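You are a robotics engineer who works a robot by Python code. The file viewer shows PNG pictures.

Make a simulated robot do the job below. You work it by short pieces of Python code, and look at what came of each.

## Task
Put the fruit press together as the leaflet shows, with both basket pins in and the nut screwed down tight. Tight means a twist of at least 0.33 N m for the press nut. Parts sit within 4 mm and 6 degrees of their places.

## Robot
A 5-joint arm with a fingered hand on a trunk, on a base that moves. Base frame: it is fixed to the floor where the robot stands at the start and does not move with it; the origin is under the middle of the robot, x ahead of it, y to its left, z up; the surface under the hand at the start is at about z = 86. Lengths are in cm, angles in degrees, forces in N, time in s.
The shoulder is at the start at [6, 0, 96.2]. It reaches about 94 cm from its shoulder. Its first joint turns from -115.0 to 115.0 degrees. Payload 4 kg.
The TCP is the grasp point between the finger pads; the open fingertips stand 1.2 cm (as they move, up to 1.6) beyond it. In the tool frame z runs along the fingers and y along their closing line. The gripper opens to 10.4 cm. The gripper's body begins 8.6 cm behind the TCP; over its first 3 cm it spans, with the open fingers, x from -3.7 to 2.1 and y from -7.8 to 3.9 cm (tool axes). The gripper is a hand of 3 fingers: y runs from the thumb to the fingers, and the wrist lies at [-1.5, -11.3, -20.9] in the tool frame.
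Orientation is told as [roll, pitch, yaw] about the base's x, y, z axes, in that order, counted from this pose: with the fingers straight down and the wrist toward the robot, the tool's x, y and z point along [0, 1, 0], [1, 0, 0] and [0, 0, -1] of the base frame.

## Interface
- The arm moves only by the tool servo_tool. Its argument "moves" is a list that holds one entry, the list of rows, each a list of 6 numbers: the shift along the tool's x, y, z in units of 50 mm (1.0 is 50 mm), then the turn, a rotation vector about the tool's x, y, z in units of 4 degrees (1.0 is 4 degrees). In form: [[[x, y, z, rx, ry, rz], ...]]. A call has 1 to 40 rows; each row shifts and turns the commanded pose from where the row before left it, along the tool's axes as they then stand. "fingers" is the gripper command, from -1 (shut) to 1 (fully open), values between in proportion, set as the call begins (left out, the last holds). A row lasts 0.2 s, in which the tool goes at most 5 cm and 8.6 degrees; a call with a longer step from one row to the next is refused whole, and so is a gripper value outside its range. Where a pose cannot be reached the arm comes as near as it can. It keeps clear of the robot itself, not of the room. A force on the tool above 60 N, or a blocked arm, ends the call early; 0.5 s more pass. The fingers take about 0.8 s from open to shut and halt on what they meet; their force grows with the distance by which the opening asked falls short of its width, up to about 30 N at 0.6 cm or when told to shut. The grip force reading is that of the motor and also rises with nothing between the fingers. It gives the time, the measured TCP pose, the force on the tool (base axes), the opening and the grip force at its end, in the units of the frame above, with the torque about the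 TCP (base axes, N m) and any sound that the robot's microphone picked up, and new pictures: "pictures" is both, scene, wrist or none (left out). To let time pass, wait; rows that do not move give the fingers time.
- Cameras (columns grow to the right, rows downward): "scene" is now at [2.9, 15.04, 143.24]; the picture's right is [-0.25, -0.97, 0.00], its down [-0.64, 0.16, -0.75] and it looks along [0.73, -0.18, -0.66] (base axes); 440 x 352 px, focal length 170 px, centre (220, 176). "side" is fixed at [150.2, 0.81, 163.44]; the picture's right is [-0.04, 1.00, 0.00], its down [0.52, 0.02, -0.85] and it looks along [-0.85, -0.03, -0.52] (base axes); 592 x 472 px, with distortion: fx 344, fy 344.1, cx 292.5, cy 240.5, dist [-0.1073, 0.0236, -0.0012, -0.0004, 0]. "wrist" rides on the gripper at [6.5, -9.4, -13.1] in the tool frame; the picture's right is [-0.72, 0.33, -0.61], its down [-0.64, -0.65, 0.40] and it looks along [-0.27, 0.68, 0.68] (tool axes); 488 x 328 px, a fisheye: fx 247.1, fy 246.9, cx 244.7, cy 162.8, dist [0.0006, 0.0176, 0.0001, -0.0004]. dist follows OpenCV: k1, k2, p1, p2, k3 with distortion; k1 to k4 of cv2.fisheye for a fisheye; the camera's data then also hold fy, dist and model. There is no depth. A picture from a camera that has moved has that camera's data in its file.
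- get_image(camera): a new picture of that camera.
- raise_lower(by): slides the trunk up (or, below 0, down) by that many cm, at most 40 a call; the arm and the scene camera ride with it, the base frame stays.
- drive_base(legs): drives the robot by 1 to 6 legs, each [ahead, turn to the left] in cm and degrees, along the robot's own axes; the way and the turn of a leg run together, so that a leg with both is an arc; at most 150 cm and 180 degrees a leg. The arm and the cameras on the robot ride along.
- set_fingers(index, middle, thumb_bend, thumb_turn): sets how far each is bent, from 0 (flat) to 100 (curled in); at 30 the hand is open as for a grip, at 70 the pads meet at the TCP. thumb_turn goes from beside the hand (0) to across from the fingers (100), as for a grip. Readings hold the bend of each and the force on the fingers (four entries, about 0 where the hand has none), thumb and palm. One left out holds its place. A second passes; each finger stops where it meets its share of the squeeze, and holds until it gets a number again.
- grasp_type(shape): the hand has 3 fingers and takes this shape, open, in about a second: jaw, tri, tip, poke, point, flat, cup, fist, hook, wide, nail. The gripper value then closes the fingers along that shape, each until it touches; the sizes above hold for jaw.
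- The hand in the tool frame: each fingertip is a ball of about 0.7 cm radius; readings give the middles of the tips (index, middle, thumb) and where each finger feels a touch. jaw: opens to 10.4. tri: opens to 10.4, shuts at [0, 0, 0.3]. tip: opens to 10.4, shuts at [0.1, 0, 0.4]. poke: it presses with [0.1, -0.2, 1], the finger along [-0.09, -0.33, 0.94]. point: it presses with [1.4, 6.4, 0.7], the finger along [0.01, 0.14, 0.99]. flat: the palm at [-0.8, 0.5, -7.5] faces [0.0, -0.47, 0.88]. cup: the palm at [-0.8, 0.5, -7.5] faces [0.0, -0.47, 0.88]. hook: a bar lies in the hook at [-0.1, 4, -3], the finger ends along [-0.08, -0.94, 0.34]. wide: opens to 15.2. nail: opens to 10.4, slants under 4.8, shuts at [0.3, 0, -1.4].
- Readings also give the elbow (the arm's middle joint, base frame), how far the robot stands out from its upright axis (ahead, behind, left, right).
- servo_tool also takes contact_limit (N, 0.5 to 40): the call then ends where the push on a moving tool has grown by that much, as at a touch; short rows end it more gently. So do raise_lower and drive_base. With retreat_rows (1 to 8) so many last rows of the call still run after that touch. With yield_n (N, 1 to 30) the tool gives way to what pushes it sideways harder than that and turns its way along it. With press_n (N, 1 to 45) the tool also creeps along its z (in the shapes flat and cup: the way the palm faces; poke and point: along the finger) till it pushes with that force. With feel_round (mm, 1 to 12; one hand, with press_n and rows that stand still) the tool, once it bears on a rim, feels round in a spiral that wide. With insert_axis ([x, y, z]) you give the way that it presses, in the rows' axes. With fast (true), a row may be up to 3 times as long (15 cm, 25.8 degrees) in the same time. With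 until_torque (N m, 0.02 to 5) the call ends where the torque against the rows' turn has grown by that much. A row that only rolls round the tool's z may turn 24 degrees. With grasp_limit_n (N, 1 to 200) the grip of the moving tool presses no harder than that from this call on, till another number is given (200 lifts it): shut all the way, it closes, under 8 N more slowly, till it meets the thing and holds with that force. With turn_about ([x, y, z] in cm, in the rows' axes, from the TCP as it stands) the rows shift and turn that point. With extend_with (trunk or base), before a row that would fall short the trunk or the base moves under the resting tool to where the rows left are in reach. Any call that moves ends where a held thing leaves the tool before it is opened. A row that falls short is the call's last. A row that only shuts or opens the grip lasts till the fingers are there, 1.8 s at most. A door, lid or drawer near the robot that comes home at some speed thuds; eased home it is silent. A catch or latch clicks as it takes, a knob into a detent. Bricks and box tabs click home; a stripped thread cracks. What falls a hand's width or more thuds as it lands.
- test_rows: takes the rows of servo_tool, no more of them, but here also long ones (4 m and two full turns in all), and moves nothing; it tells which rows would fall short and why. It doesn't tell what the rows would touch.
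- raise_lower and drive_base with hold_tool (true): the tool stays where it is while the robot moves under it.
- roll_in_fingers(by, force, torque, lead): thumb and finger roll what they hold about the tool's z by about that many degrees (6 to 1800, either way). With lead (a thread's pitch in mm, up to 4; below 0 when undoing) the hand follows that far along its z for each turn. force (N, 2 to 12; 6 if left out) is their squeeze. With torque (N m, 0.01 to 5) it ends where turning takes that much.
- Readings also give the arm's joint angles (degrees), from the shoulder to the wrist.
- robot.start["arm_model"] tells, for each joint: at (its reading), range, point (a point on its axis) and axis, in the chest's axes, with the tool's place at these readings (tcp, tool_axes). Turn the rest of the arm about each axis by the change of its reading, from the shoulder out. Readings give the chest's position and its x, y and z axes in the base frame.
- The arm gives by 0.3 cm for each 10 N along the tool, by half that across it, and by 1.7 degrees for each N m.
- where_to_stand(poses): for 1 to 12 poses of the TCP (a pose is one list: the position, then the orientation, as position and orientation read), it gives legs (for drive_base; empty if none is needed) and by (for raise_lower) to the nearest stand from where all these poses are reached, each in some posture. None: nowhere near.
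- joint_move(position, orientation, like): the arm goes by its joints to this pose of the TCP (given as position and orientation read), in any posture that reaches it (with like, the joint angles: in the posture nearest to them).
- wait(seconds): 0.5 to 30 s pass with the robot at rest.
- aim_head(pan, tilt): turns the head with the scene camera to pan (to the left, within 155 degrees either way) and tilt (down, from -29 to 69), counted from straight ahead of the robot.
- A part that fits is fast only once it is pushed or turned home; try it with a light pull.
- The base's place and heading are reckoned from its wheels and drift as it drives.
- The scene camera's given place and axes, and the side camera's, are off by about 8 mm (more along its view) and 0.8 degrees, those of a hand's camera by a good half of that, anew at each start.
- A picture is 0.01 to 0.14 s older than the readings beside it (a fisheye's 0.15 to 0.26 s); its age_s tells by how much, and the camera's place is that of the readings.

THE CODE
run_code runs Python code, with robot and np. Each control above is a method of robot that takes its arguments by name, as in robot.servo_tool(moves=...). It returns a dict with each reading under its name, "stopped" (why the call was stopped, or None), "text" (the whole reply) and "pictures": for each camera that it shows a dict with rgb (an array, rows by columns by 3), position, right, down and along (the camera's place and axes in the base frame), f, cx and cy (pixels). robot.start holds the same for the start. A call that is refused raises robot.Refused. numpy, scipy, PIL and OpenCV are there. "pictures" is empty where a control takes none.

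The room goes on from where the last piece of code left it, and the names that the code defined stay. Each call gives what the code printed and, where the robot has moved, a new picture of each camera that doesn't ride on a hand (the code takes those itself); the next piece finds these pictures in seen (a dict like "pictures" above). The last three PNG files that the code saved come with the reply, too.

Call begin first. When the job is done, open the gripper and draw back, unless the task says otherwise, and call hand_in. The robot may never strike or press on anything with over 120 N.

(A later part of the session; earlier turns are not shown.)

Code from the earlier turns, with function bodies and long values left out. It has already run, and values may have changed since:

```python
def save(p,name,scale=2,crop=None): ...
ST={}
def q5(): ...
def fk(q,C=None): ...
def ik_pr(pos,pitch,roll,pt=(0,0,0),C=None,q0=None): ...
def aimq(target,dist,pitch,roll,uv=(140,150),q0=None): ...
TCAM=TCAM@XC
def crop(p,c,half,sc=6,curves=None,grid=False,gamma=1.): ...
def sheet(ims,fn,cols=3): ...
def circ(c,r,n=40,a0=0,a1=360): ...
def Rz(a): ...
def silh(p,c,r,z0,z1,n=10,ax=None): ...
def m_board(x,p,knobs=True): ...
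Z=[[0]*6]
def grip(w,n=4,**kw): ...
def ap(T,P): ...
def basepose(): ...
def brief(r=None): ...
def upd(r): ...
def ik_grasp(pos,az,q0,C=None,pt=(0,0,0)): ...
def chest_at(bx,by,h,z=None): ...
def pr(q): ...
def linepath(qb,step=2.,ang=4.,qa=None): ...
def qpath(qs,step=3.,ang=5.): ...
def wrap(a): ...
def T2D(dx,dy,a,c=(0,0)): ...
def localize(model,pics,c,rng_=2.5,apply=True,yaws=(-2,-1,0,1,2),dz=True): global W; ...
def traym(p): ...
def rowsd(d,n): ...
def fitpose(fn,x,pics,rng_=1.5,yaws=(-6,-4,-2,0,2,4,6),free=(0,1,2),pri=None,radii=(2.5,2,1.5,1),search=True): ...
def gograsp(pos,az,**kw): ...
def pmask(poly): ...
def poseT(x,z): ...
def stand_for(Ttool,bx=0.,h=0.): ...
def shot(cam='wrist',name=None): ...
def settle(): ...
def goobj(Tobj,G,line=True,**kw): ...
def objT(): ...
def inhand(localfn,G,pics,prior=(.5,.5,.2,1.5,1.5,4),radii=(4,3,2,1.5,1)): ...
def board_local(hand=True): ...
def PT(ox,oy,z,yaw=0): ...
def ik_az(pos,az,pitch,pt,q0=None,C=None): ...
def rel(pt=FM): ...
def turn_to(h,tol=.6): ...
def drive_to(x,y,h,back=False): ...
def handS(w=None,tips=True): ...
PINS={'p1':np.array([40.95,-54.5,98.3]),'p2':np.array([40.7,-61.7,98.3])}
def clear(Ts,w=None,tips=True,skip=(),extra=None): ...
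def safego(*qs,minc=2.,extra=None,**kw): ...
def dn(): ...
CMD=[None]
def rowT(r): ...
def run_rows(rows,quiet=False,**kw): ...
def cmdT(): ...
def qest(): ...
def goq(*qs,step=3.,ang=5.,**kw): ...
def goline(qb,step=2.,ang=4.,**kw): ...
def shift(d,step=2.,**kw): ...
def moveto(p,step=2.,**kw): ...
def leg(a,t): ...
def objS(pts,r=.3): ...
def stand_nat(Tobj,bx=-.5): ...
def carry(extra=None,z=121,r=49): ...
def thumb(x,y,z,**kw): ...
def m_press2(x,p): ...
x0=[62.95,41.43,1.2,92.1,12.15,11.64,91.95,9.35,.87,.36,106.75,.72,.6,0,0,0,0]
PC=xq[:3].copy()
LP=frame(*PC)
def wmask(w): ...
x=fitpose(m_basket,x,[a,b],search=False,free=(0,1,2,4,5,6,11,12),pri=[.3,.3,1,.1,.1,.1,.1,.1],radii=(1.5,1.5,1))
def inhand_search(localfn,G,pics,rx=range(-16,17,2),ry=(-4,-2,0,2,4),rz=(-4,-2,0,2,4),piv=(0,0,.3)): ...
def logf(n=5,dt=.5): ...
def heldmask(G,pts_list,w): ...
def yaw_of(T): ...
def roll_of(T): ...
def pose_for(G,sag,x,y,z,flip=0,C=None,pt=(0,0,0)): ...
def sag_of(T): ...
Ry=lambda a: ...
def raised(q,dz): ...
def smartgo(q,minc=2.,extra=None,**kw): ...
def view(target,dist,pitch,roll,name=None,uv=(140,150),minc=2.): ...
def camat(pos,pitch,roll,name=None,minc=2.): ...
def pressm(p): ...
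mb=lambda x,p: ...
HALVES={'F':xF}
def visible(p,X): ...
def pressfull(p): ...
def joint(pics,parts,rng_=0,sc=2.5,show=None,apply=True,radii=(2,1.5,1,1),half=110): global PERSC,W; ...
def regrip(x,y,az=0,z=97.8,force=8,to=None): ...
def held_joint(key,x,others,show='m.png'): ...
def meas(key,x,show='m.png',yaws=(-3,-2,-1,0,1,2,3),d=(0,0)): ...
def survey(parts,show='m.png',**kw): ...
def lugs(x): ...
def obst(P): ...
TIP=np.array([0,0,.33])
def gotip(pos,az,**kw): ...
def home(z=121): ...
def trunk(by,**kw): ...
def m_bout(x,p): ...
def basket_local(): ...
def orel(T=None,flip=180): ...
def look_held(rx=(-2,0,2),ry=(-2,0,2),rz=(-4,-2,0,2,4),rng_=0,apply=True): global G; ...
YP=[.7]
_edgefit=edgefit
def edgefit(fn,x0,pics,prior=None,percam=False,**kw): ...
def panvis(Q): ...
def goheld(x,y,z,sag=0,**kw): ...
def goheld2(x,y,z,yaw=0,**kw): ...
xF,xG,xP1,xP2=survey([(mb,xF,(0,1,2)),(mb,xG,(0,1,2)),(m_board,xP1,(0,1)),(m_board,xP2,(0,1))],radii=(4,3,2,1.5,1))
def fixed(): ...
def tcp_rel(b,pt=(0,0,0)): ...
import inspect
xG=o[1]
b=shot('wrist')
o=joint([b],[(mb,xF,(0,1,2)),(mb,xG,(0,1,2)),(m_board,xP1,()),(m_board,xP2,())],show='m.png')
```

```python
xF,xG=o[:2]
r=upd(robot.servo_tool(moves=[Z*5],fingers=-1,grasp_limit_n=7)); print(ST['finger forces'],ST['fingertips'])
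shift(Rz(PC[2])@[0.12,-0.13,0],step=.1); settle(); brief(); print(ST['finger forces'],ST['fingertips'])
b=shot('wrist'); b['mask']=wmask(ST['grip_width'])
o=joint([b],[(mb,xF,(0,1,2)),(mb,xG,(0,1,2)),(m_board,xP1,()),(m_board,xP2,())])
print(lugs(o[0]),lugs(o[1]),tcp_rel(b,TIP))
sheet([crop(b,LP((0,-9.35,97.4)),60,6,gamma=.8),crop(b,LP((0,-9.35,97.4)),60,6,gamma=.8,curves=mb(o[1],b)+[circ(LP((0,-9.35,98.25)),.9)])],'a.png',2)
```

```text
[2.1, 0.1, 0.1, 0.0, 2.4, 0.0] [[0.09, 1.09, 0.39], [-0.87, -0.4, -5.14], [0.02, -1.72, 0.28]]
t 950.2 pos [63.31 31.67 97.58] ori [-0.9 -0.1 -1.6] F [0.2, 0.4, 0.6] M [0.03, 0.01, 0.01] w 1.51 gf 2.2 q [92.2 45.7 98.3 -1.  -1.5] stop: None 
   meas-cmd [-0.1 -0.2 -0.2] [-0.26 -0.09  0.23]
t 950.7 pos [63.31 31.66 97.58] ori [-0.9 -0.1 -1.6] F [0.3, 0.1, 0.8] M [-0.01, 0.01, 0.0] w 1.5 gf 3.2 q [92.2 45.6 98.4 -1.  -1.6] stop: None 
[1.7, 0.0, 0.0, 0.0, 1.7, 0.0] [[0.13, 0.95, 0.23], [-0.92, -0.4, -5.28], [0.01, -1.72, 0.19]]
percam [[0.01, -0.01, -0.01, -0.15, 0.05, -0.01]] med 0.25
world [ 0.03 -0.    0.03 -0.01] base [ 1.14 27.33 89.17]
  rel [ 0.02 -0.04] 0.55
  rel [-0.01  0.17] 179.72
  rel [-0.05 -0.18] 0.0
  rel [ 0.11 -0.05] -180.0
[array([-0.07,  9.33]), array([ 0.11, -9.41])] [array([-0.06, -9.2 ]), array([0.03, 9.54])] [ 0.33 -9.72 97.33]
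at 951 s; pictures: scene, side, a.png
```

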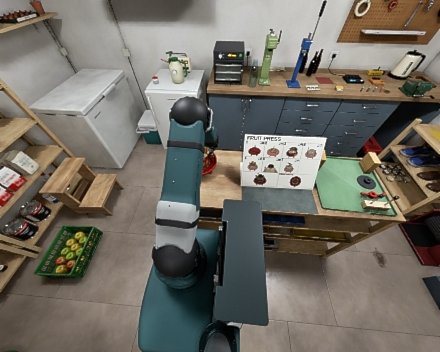

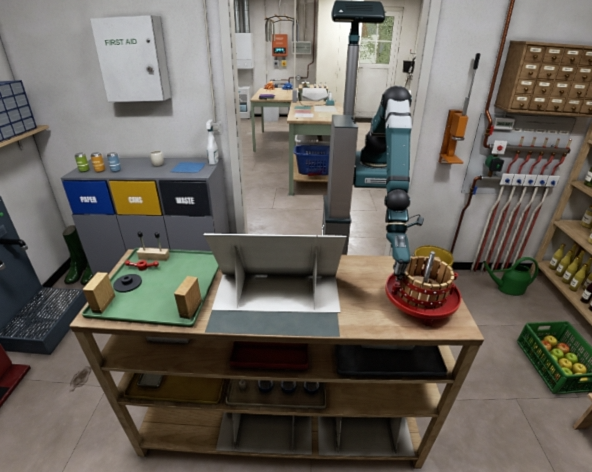

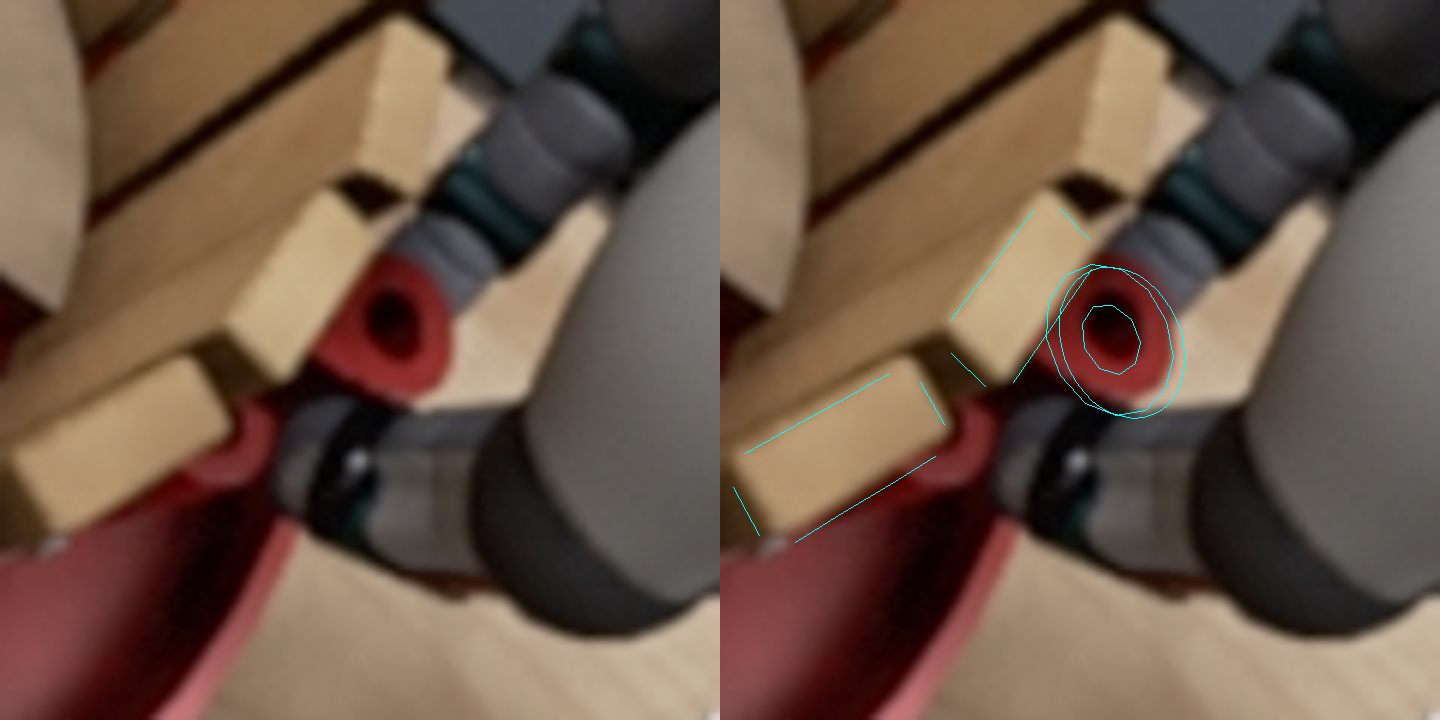

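```python
xF,xG=o[:2]
grip(3.3,6,grasp_limit_n=13); shift([0,-.3,0],step=.3,quiet=True); shift([0,0,12],quiet=True)
upd(robot.grasp_type(shape='jaw')); CMD[0]=None
YP[0]=.5
xF,xG,xP1,xP2=survey([(mb,xF,(0,1,2)),(mb,xG,(0,1,2)),(m_board,xP1,(0,1)),(m_board,xP2,(0,1))])
print(lugs(xF),lugs(xG)); HALVES['F']=xF; HALVES['G']=xG
```

```text
percam [[-0.0, -0.04, -0.05, -0.06, 0.07, -0.04], [-0.1, 0.03, 0.02, -0.2, 0.19, -0.04], [0.08, -0.01, 0.04, -0.03, -0.16, -0.05]] med 0.2
world [-0.01 -0.01  0.06  0.02] base [ 1.14 27.4  89.11]
  rel [-0.03 -0.04] 0.6
  rel [0.03 0.21] -179.93
  rel [-0.05 -0.2 ] 0.0
  rel [0.11 0.02] -180.0
[array([-0.13,  9.33]), array([ 0.07, -9.41])] [array([ 0.04, -9.16]), array([0.02, 9.58])]
at 966 s; pictures: scene, side, m.png, m2.png
```

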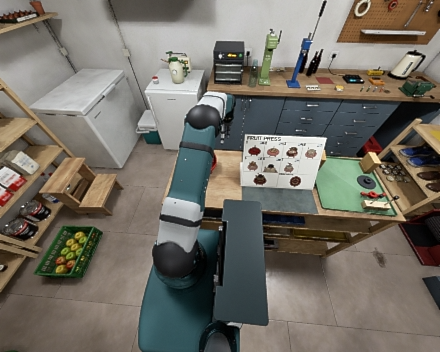

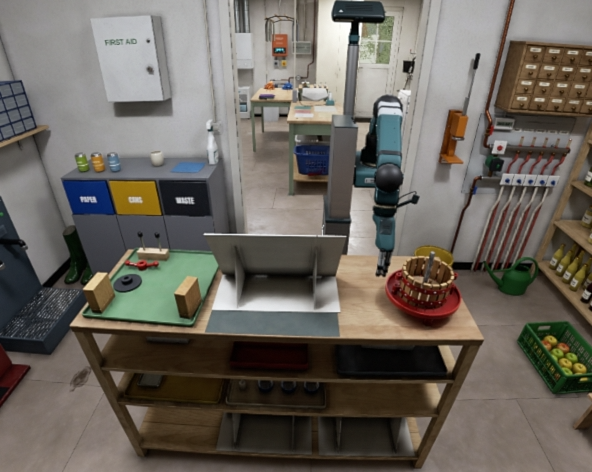

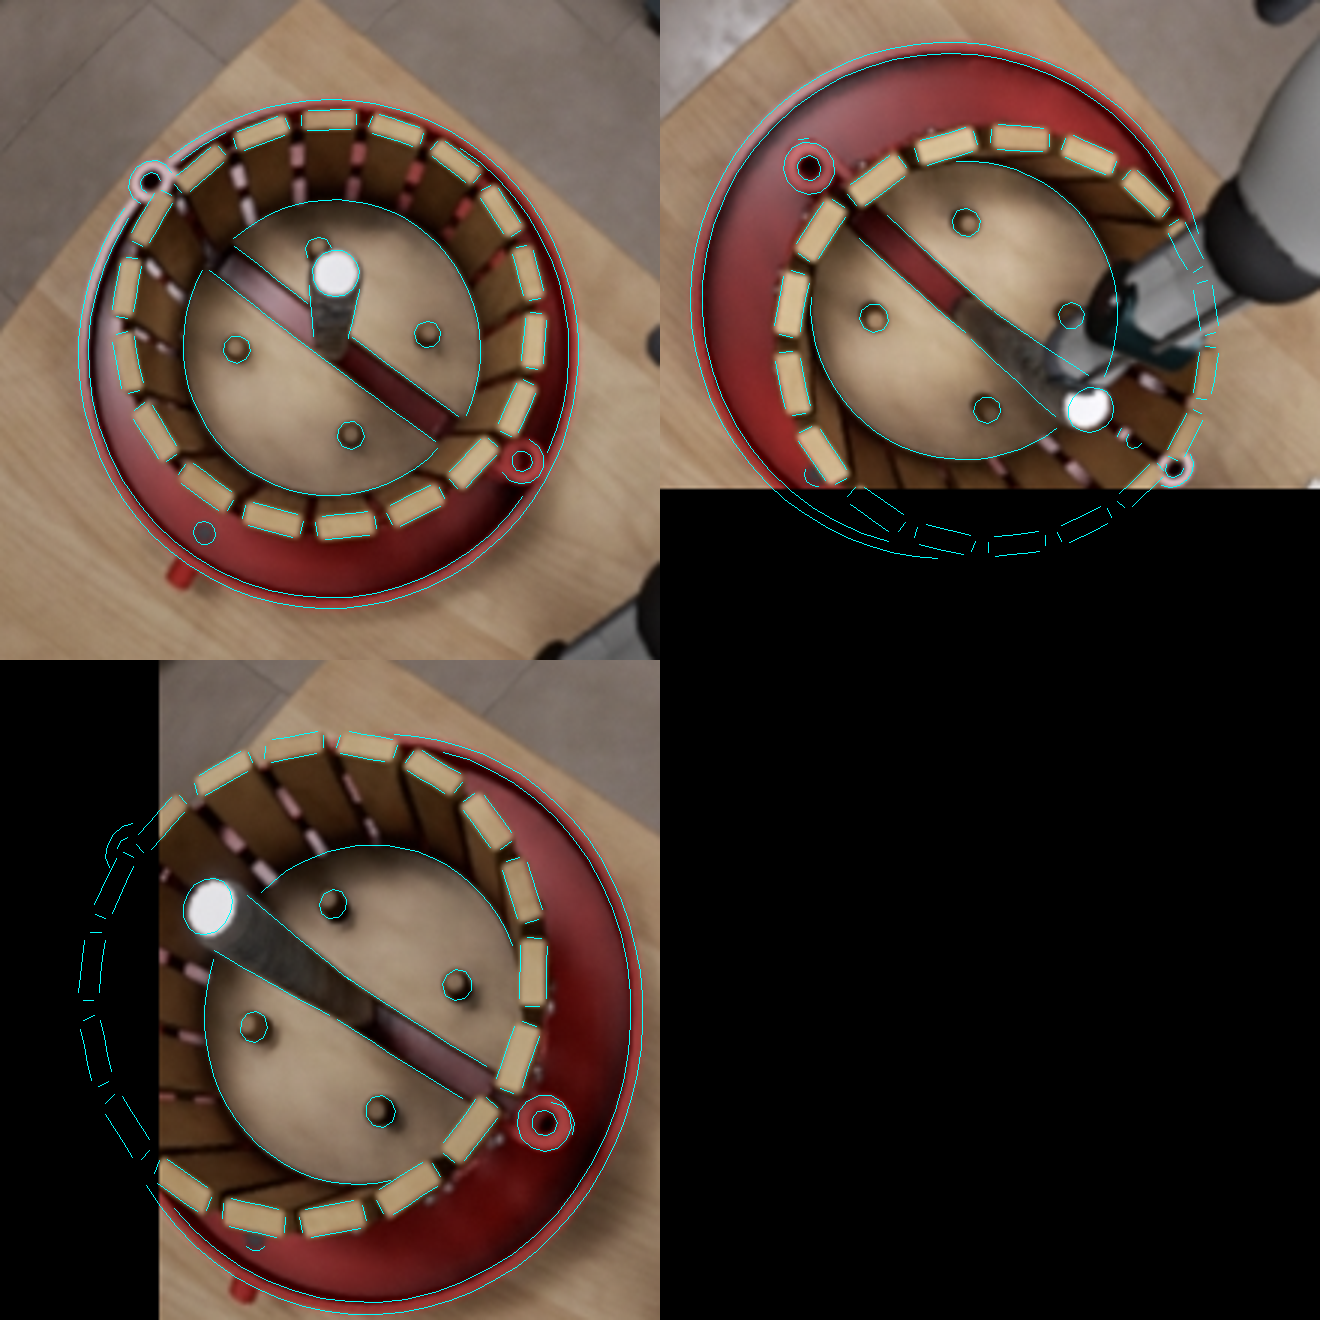

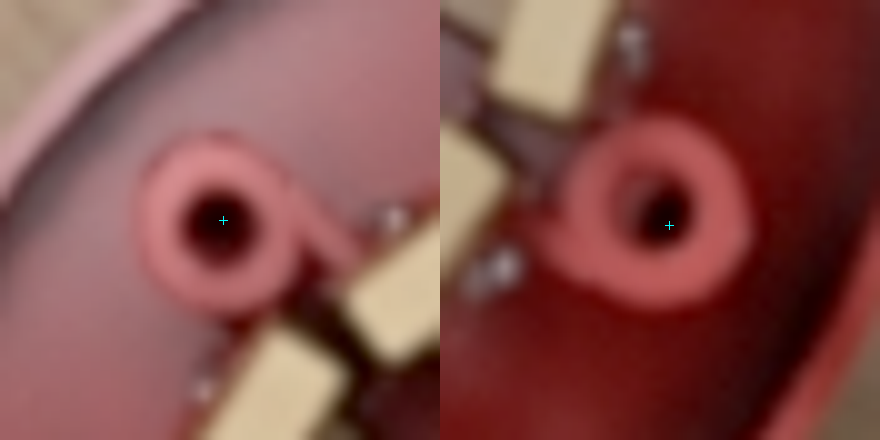

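```python
home(); print(q5(),ST['stands out'],basepose())
```

```text
[  0.4  -8.4 131.5  19.9  -0.7] [55.4, 28.6, 32.6, 32.6] [ 1.14 27.4  89.11]
at 977 s; pictures: scene, side
```

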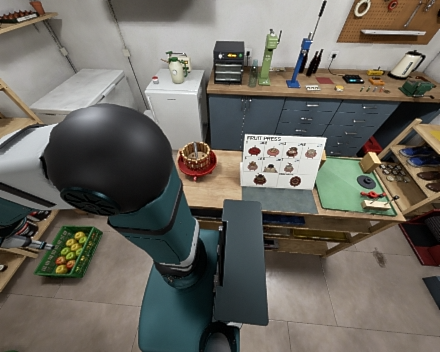

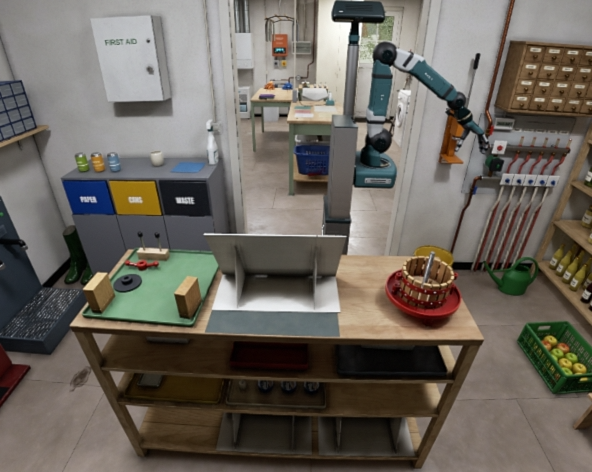

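```python
drive_to(0,-30,0,back=True)
upd(robot.aim_head(pan=-30,tilt=50))
a=view((58,-48,88),39,165,0,'t1'); b=view((52,-55,88),38,150,40,'t2')
localize(traym,[a,b],(55,-50),rng_=3.5)
def pincurves(p): return sum([[circ(c,.9,14)] for c in PINS.values()],[])
sheet([crop(p,(244,164),(244,164),2,curves=traym(p)+pincurves(p)) for p in(a,b)],'a.png',1)
```

```text
base [  0.1  -27.83  -0.59] t 986.5
fit [-0.38  1.36 -0.33 -0.02] sd [0.05 0.05 0.07 0.04] n [186, 165] med 0.22
base now [  0.36 -29.51  -0.27]
at 997 s; pictures: scene, side, a.png
```

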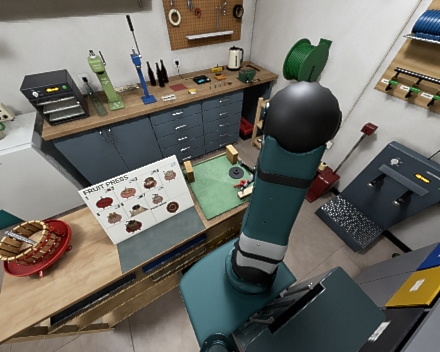

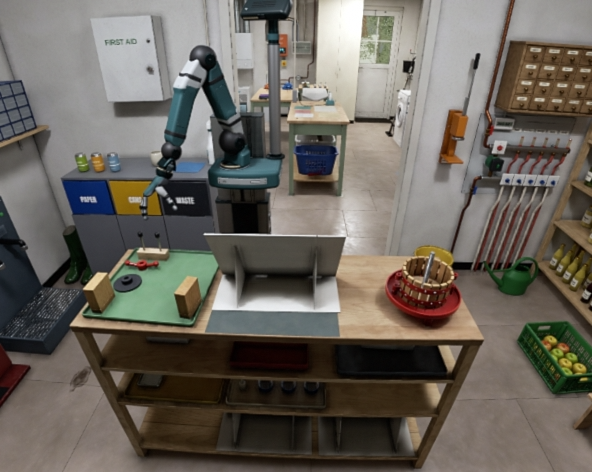

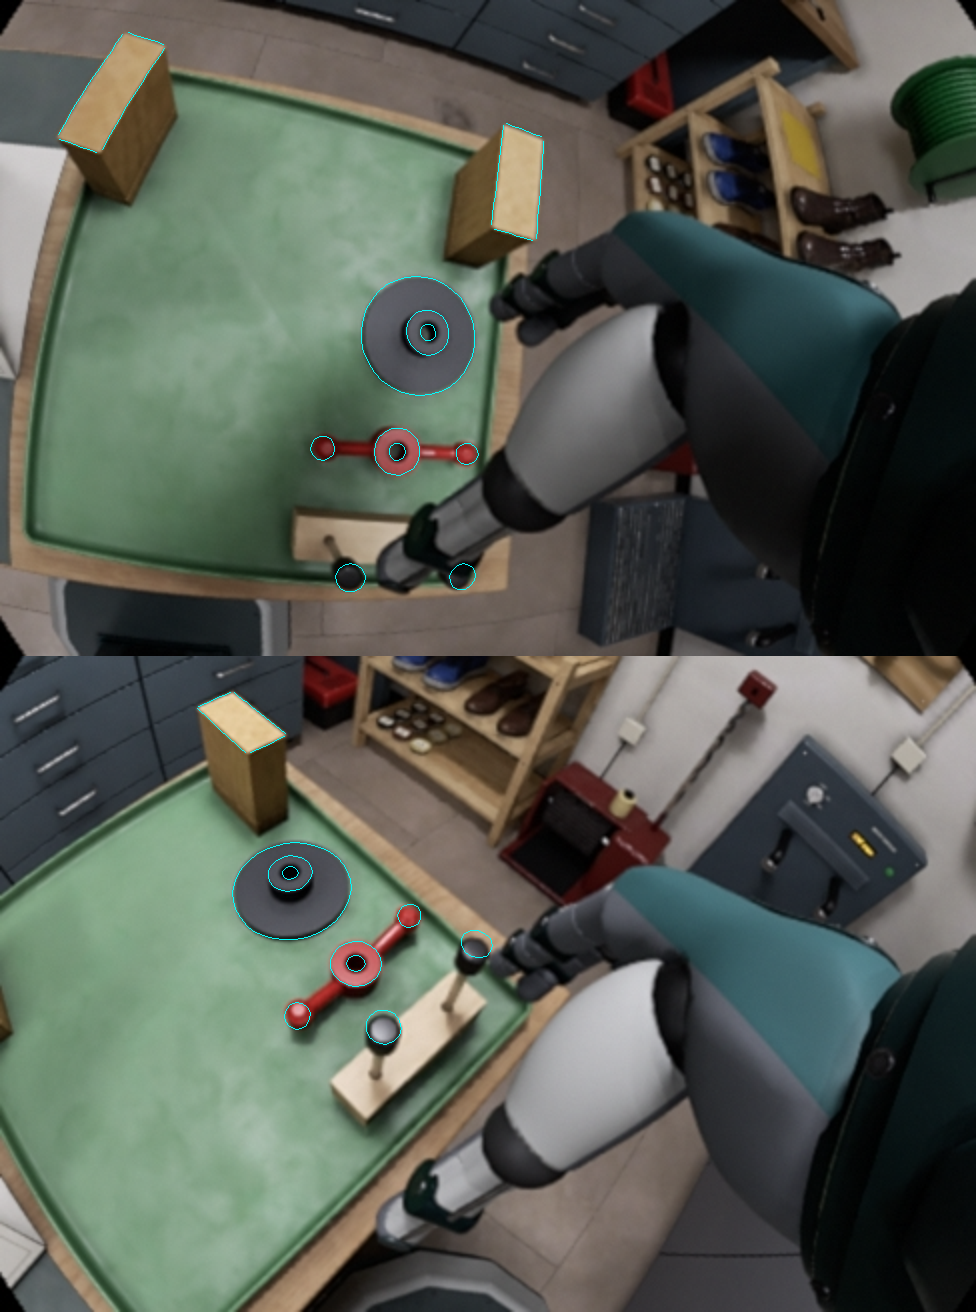

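```python
grip(5,4)
c=PINS['p1']
pics=[]
for dz,dx in((7,(0,0)),(3.5,(0,0))):
    q,e=ik_pr(c+[dx[0],dx[1],dz],143,0,pt=(-.25,0,.35),q0=qest()); print(q,e)
    smartgo(q,minc=1.5,quiet=True); settle(); p=shot('wrist'); p['mask']=wmask(ST['grip_width']); pics.append(p)
sheet([crop(p,c-[0,0,3],(70,70),5,gamma=.7) for p in pics]+[crop(p,c-[0,0,3],(70,70),5,gamma=.7,curves=[circ(c,.9),circ(c-[0,0,2],.9),circ(c-[0,0,8.8],.3)]) for p in pics],'a.png',2)
brief()
```

```text
[ 37.37  13.3  138.93  -9.24   0.  ] 8.070214144311583e-14
[ 37.37  19.62 139.09 -15.71   0.  ] 3.1776437161565096e-14
t 1005.2 pos [ 41.17 -54.37 102.22] ori [  0.    0.  -37.6] F [-0.3, 1.4, 0.0] M [0.0, 0.0, 0.03] w 5.02 gf 0.1 q [ 37.4  19.8 138.6 -15.3   0. ] stop: None
at 1005 s; pictures: scene, side, a.png
```

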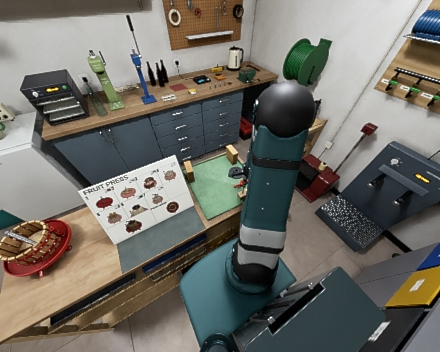

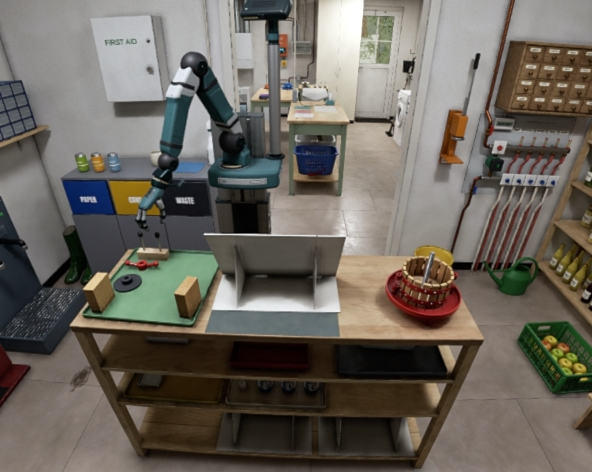

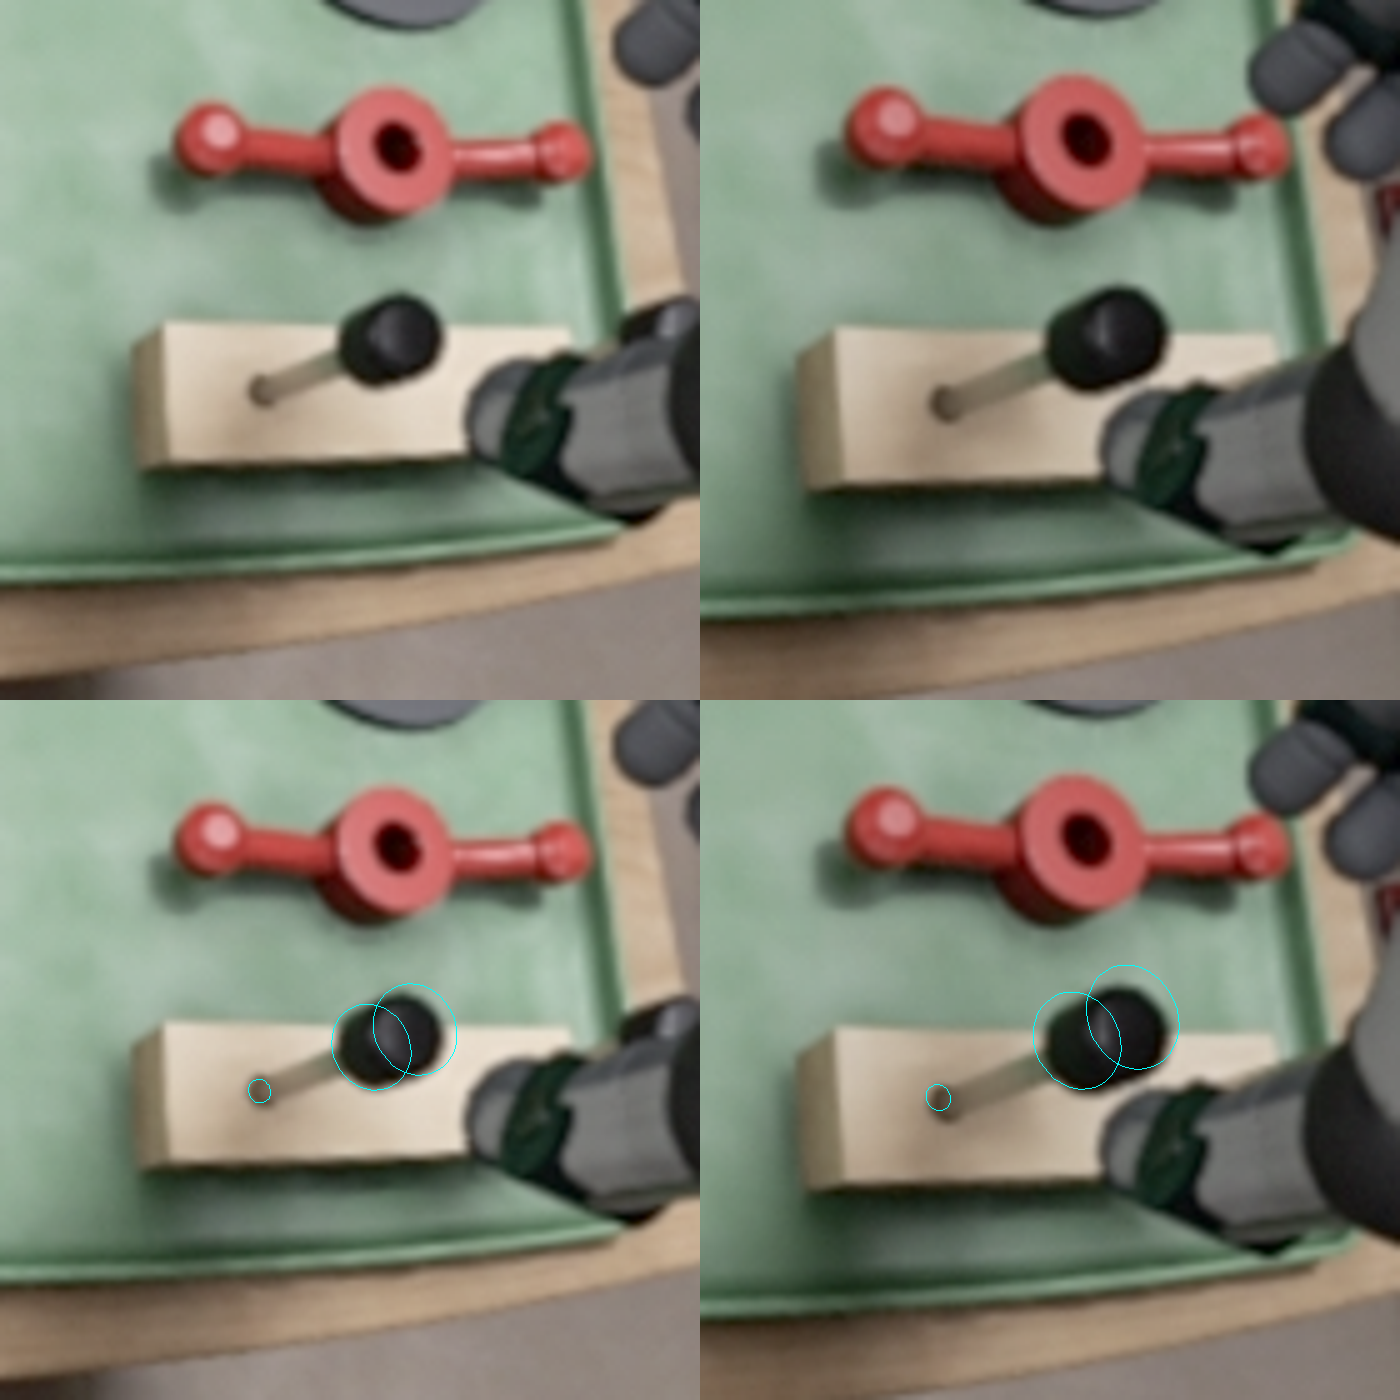

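```python
q0=qest()
for pitch,roll,uv,d in((110,0,(140,150),22),(100,30,(140,150),22),(110,60,(140,150),22),(120,40,(180,90),22),(100,-20,(140,150),24)):
    q,e=aimq((41,-56,94),d,pitch,roll,uv,q0=q0); T=fk(q); print(q,round(e,2),'cam',(T@TCAM)[:3,3],'tcp',T[:3,3],clear([T]))
```

```text
[ 49.23  54.86 147.   -91.86   0.  ] 3.77 cam [ 29.05 -43.86 100.99] tcp [ 34.26 -59.73  94.86] {'p2': 1.8}
[  51.78   76.88  143.43 -120.31   30.  ] 5.31 cam [ 25.82 -40.8   98.72] tcp [ 31.36 -56.43  92.3 ] {'table': 3.7}
[  49.56   77.6   143.24 -110.84   60.  ] 0.0 cam [ 25.57 -41.97 101.01] tcp [ 32.27 -54.17  89.93] {'table': 1.9}
[ 46.91  70.17 147.   -97.17  40.  ] 0.22 cam [ 27.3  -40.27 100.42] tcp [ 32.23 -52.28  88.26] {'table': 1.3}
[  46.28   62.52  147.   -109.52  -20.  ] 5.2 cam [ 27.17 -42.15  97.03] tcp [ 34.18 -58.45  95.83] {'p1': 3.7, 'p2': 2.2}
at 1005 s; pictures: none, as the robot has not moved
```

```python
def findviews(target,ds=(18,24),uvs=((140,150),(200,70),(80,200),(300,50)),minc=3,pitches=range(70,181,15),rolls=range(-150,151,30),extra=None):
    out=[]; q0=qest()
    for pitch in pitches:
        for roll in rolls:
            for uv in uvs:
                for d in ds:
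                    q,e=aimq(target,d,pitch,roll,uv,q0=q0)
                    if e>.1: continue
                    T=fk(q); c=min(list(clear([T],extra=extra).values())+[9]); cam=(T@TCAM)[:3,3]; v=cam-target
                    if c>=minc: out.append((round(np.degrees(np.arcsin(v[2]/d)),0),round(np.degrees(np.arctan2(v[1],v[0]))),d,pitch,roll,uv,c,q.round(0)))
    return sorted(out,key=lambda t:t[0])
o=findviews(np.array([42,-56,93.]))
for t in o[:20]: print(t)
```

```text
(np.float64(-14.0), 155, 24, 100, -60, (300, 50), 3.0, array([  52.,   77.,  137., -115.,  -60.]))
(np.float64(-1.0), 154, 24, 115, -60, (300, 50), 3.5, array([ 52.,  63., 145., -93., -60.]))
(np.float64(2.0), 165, 24, 100, -90, (300, 50), 4.1, array([  51.,   64.,  145., -109.,  -90.]))
(np.float64(5.0), 137, 18, 100, -120, (80, 200), 4.8, array([  18.,   66.,  141., -107., -120.]))
(np.float64(17.0), 132, 18, 100, -90, (80, 200), 3.4, array([ 23.,  51., 146., -97., -90.]))
(np.float64(19.0), 136, 18, 115, -120, (80, 200), 9, array([  18.,   53.,  144.,  -82., -120.]))
(np.float64(22.0), 150, 18, 115, -150, (140, 150), 3.2, array([  23.,   59.,  143.,  -88., -150.]))
(np.float64(25.0), 145, 18, 100, 30, (80, 200), 4.6, array([  55.,   67.,  140., -107.,   30.]))
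(np.float64(26.0), 158, 24, 145, -60, (300, 50), 4.7, array([ 52.,  36., 144., -35., -60.]))
(np.float64(28.0), 156, 18, 100, -150, (200, 70), 4.0, array([  27.,   59.,  143., -102., -150.]))
(np.float64(28.0), 130, 18, 100, -60, (80, 200), 3.8, array([ 32.,  43., 147., -89., -60.]))
(np.float64(31.0), 130, 18, 115, -90, (80, 200), 4.2, array([ 23.,  39., 143., -68., -90.]))
(np.float64(32.0), 127, 24, 100, 120, (300, 50), 9, array([  21.,   73.,  140., -114.,  120.]))
(np.float64(32.0), 133, 18, 130, -120, (80, 200), 9, array([  18.,   42.,  142.,  -54., -120.]))
(np.float64(33.0), 139, 18, 100, 0, (80, 200), 3.2, array([ 50.,  52., 145., -98.,   0.]))
(np.float64(34.0), 144, 24, 160, -30, (300, 50), 4.1, array([ 50.,  33., 143., -16., -30.]))
(np.float64(37.0), 148, 18, 130, -150, (140, 150), 3.6, array([  23.,   46.,  144.,  -60., -150.]))
(np.float64(38.0), 163, 24, 160, -60, (300, 50), 4.8, array([ 52.,  32., 135.,  -7., -60.]))
(np.float64(39.0), 149, 18, 115, 30, (80, 200), 9, array([ 55.,  54., 144., -83.,  30.]))
(np.float64(42.0), 127, 18, 115, -60, (80, 200), 4.3, array([ 32.,  33., 141., -59., -60.]))
at 1005 s; pictures: none, as the robot has not moved
```

```python
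shift([0,0,8],quiet=True)
s1=view(np.array([42,-56,93.]),19,115,-120,'t3',uv=(90,190),minc=3)
brief()
save(s1,'a.png',2.5)
```

```text
t 1013.8 pos [ 46.15 -47.25  97.82] ori [-85.1  38.   42.4] F [-0.3, 0.2, -0.1] M [0.02, 0.02, -0.01] w 5.02 gf 0.1 q [  18.8   51.2  145.9  -82.  -119.9] stop: None
at 1014 s; pictures: scene, side, a.png
```

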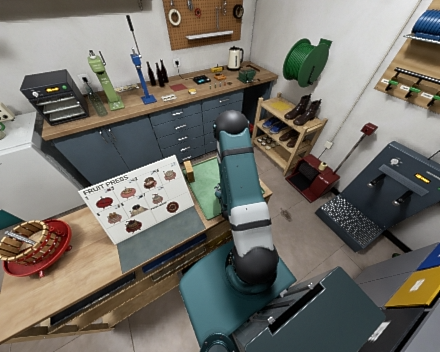

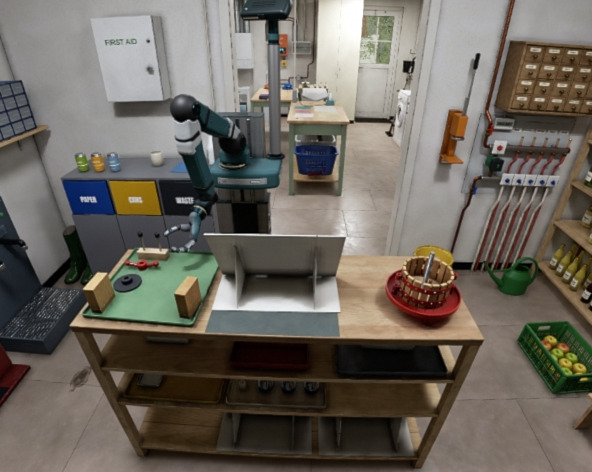

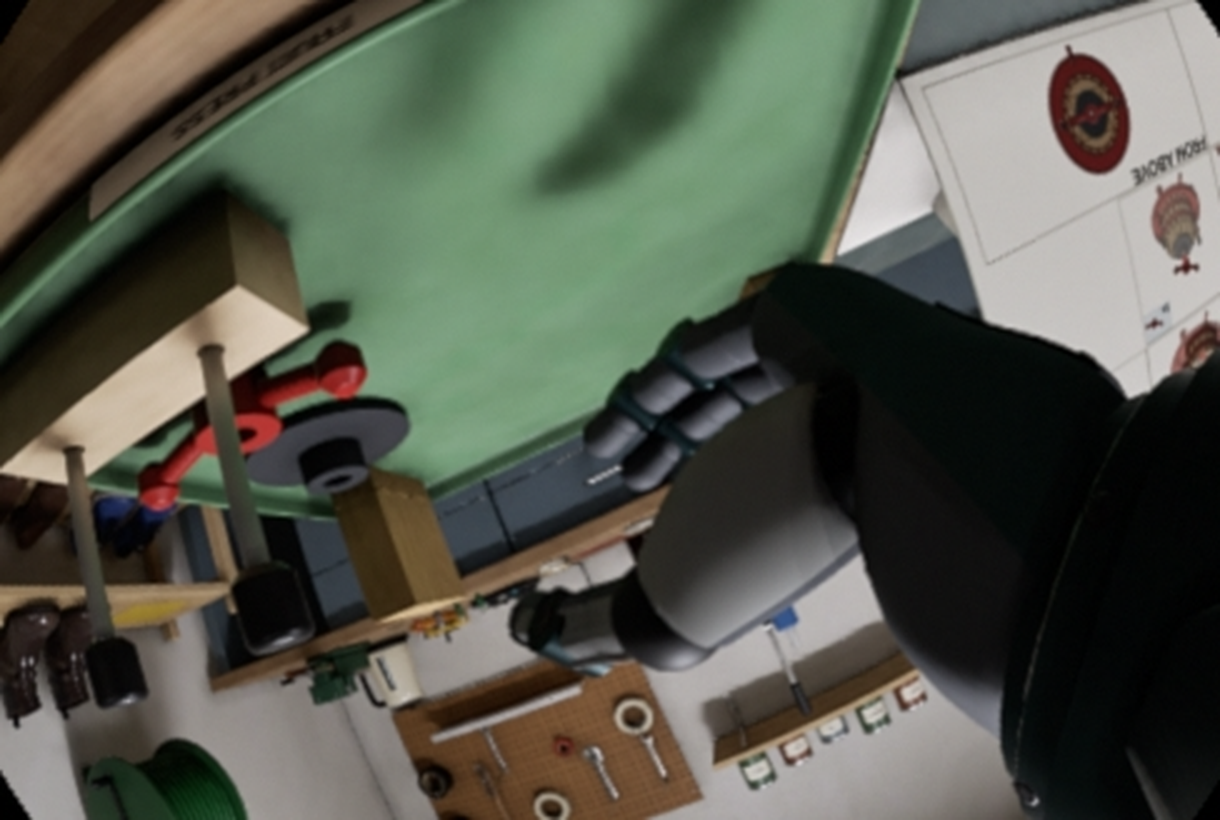

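```python
def m_pin(x,p):
    cx,cy,z0,z1,rh,rs,zh,tx,ty=x
    c=np.array([cx,cy,0]); v=np.degrees(np.arctan2(p['position'][1]-cy,p['position'][0]-cx))
    o=silh(p,c,rh,z0+.25,z1-.3,6)+silh(p,c,rs,zh+.4,z0-1.6,14)+[circ((cx,cy,z0+.08),rh-.05,10,v-70,v+70),circ((cx,cy,z1-.12),rh-.1,10,v+110,v+250)]
    return [a+np.outer(a[:,2]-97,[tx,ty,0]) for a in o]
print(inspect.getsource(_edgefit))
x0=[40.9,-54.55,96.2,98.1,.85,.3,89.7,0,0]
xp1=edgefit(m_pin,x0,[s1,b]+pics,radii=(4,3,2,1.5),prior=[1,1,1,1,.3,.1,1e-3,.03,.03],percam=True)
sheet([crop(p,(40.9,-54.5,94.5),70,4.5,gamma=.6,curves=m_pin(xp1,p)) for p in [s1,b]+pics],'a.png',2)
```

```text
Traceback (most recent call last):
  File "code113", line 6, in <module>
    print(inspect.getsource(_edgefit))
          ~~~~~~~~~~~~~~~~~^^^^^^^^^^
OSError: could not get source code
at 1014 s; pictures: none, as the robot has not moved
```

```python
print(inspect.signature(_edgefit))
x0=[40.9,-54.55,96.2,98.1,.85,.3,89.7,0,0]
xp1=edgefit(m_pin,x0,[s1,b]+pics,radii=(4,3,2,1.5),prior=[1,1,1,1,.3,.1,1e-3,.03,.03],percam=True)
sheet([crop(p,(40.9,-54.5,94.5),70,4.5,gamma=.6,curves=m_pin(xp1,p)) for p in [s1,b]+pics],'a.png',2)
```

```text
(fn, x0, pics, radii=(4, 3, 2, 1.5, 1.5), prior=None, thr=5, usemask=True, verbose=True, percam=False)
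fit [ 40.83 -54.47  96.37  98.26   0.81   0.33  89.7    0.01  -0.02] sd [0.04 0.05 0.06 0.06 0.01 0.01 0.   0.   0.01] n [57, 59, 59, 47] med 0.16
at 1014 s; pictures: a.png
```

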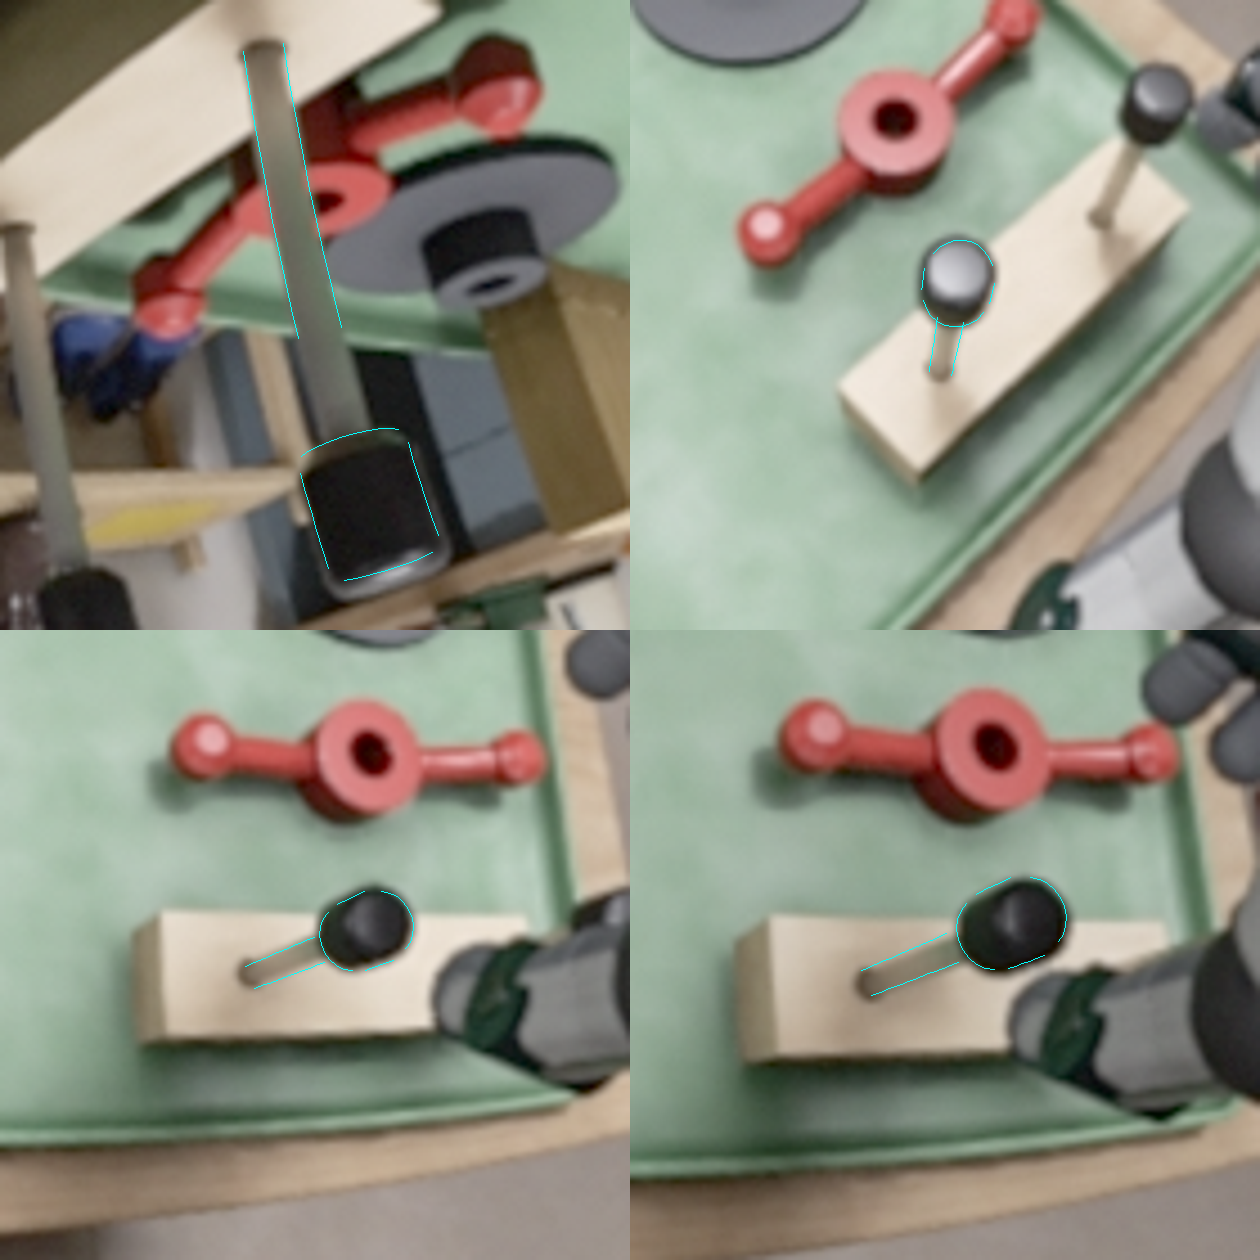

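```python
PINS['p1']=np.array([40.85,-54.5,98.3])
PG=np.array([-.22,0,.35])
def pinfit(p,c,z0=96.3,z1=98.28,zh=89.7):
    f=lambda x,p:m_pin([x[0],x[1],z0,z1,.82,.33,zh,x[2],x[3]],p)
    x=edgefit(f,[c[0],c[1],0,0],[p],radii=(5,3,2,1.5),prior=[1,1,.01,.01]); return x,f
def gopg(pos,line=True,**kw):
    q,e=ik_pr(np.array(pos,float),143,0,pt=PG,q0=qest()); assert e<.1,(q,e)
    return goline(q,**kw) if line else smartgo(q,minc=1.5,**kw)
shift([0,0,10],quiet=True)
gopg(PINS['p1']+[0,0,8],line=False,quiet=True); grip(3.8,4)
gopg(PINS['p1']+[0,0,2]); settle()
p=shot('wrist'); p['mask']=wmask(ST['grip_width']); x,f=pinfit(p,PINS['p1'])
print('pin in tool',ap(np.linalg.inv(p['tcp']),(x[0],x[1],97.3)))
sheet([crop(p,(40.9,-54.5,95.5),60,6,gamma=.6,curves=f(x,p))],'a.png',2)
```

```text
Traceback (most recent call last):
  File "code115", line 9, in <module>
    shift([0,0,10],quiet=True)
    ~~~~~^^^^^^^^^^^^^^^^^^^^^
  File "code48", line 21, in shift
    T=cmdT().copy(); T[:3,3]+=d; q,e=ikT(T,qest()); assert e[0]<.2 and e[1]<1,(q,e); return goline(q,step=step,**kw)
                                                           ^^^^^^^^^^^^^^^^^^
AssertionError: (array([  19.13,   18.09,  147.  ,  -37.29, -117.11]), array([ 2.24, 12.91, -1.75]))
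at 1014 s; pictures: none, as the robot has not moved
```

```python
q,e=ik_pr(PINS['p1']+[0,0,8],143,0,pt=PG,q0=[37,13,138]); 
qa=qest(); qm=qa.copy(); qm[1]-=18; qm[3]+=12; qm[2]-=3
qn=q.copy(); qn[1]-=8; qn[3]+=8
print(fk(qm)[:3,3],fk(qn)[:3,3],clear(qpath([qm,qn,q])))
safego(qm,qn,q,minc=3,quiet=True); grip(3.8,4)
gopg(PINS['p1']+[0,0,2]); settle()
p=shot('wrist'); p['mask']=wmask(ST['grip_width']); x,f=pinfit(p,PINS['p1'])
print('pin in tool',ap(np.linalg.inv(p['tcp']),(x[0],x[1],97.3)))
sheet([crop(p,(40.9,-54.5,95.5),60,6,gamma=.6,curves=f(x,p))],'a.png',2)
```

```text
[ 52.89 -49.64 109.11] [ 40.36 -53.84 110.96] {}
t 1024.6 pos [ 41.13 -54.29 100.58] ori [  0.1   0.1 -37.8] F [-0.7, 0.1, -0.2] M [-0.03, 0.02, -0.01] w 3.91 gf 0.2 q [ 37.3  22.8 138.6 -18.3   0.2] stop: None 
   meas-cmd [ 0.15  0.04 -0.07] [ 0.13  0.02 -0.03]
fit [ 40.77 -54.39  -0.     0.  ] sd [0.02 0.03 0.   0.01] n [39] med 0.07
pin in tool [-0.44 -0.12  3.23]
at 1025 s; pictures: scene, side, a.png
```

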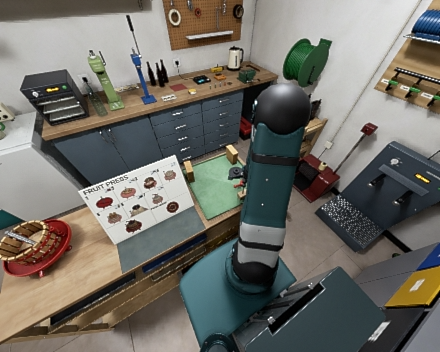

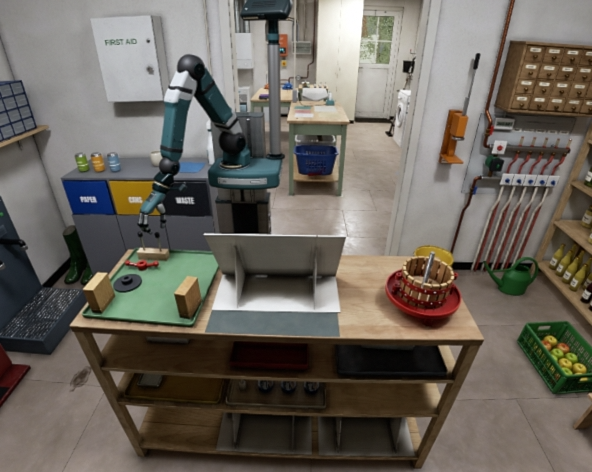

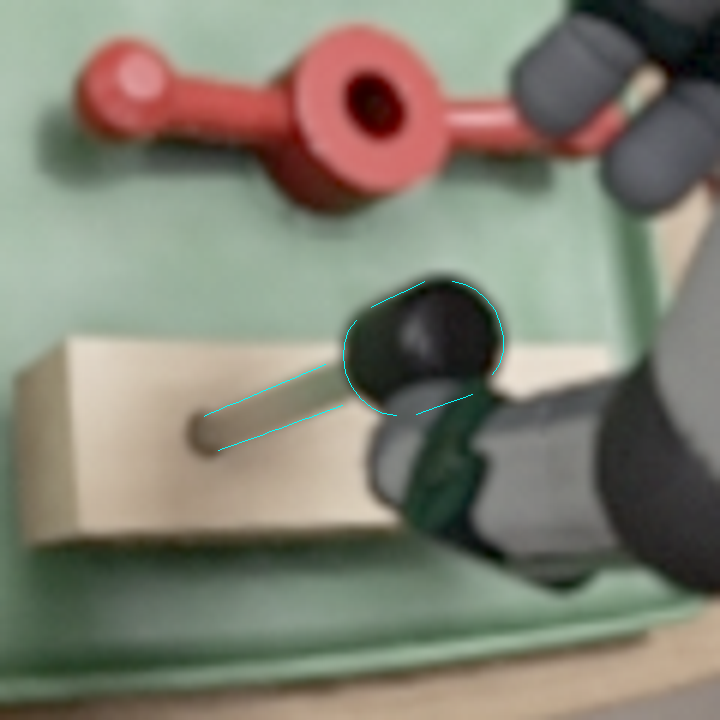

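```python
d=p['tcp'][:3,:3]@(ap(np.linalg.inv(p['tcp']),(x[0],x[1],97.3))-[-.22,.07,.35]); print(d)
shift([d[0],d[1],0],step=.3,quiet=True); shift([0,0,d[2]],step=1,contact_limit=4); settle()
p=shot('wrist'); p['mask']=wmask(ST['grip_width']); x,f=pinfit(p,x)
print('pin in tool',ap(np.linalg.inv(p['tcp']),(x[0],x[1],97.3)))
sheet([crop(p,(40.9,-54.5,95.5),60,6,gamma=.6,curves=f(x,p))],'a.png',2)
```

```text
[-0.28 -0.05 -2.88]
t 1027.2 pos [ 40.81 -54.19  97.72] ori [  0.    0.1 -37.9] F [0.2, -0.9, -0.6] M [-0.01, -0.02, -0.01] w 3.91 gf 0.1 q [ 37.6  28.  138.5 -23.4   0. ] stop: None 
   meas-cmd [ 0.11  0.18 -0.05] [0.05 0.08 0.15]
fit [ 40.83 -54.5    0.     0.  ] sd [0.02 0.03 0.01 0.01] n [29] med 0.08
pin in tool [-0.24  0.2   0.47]
at 1028 s; pictures: scene, side, a.png
```

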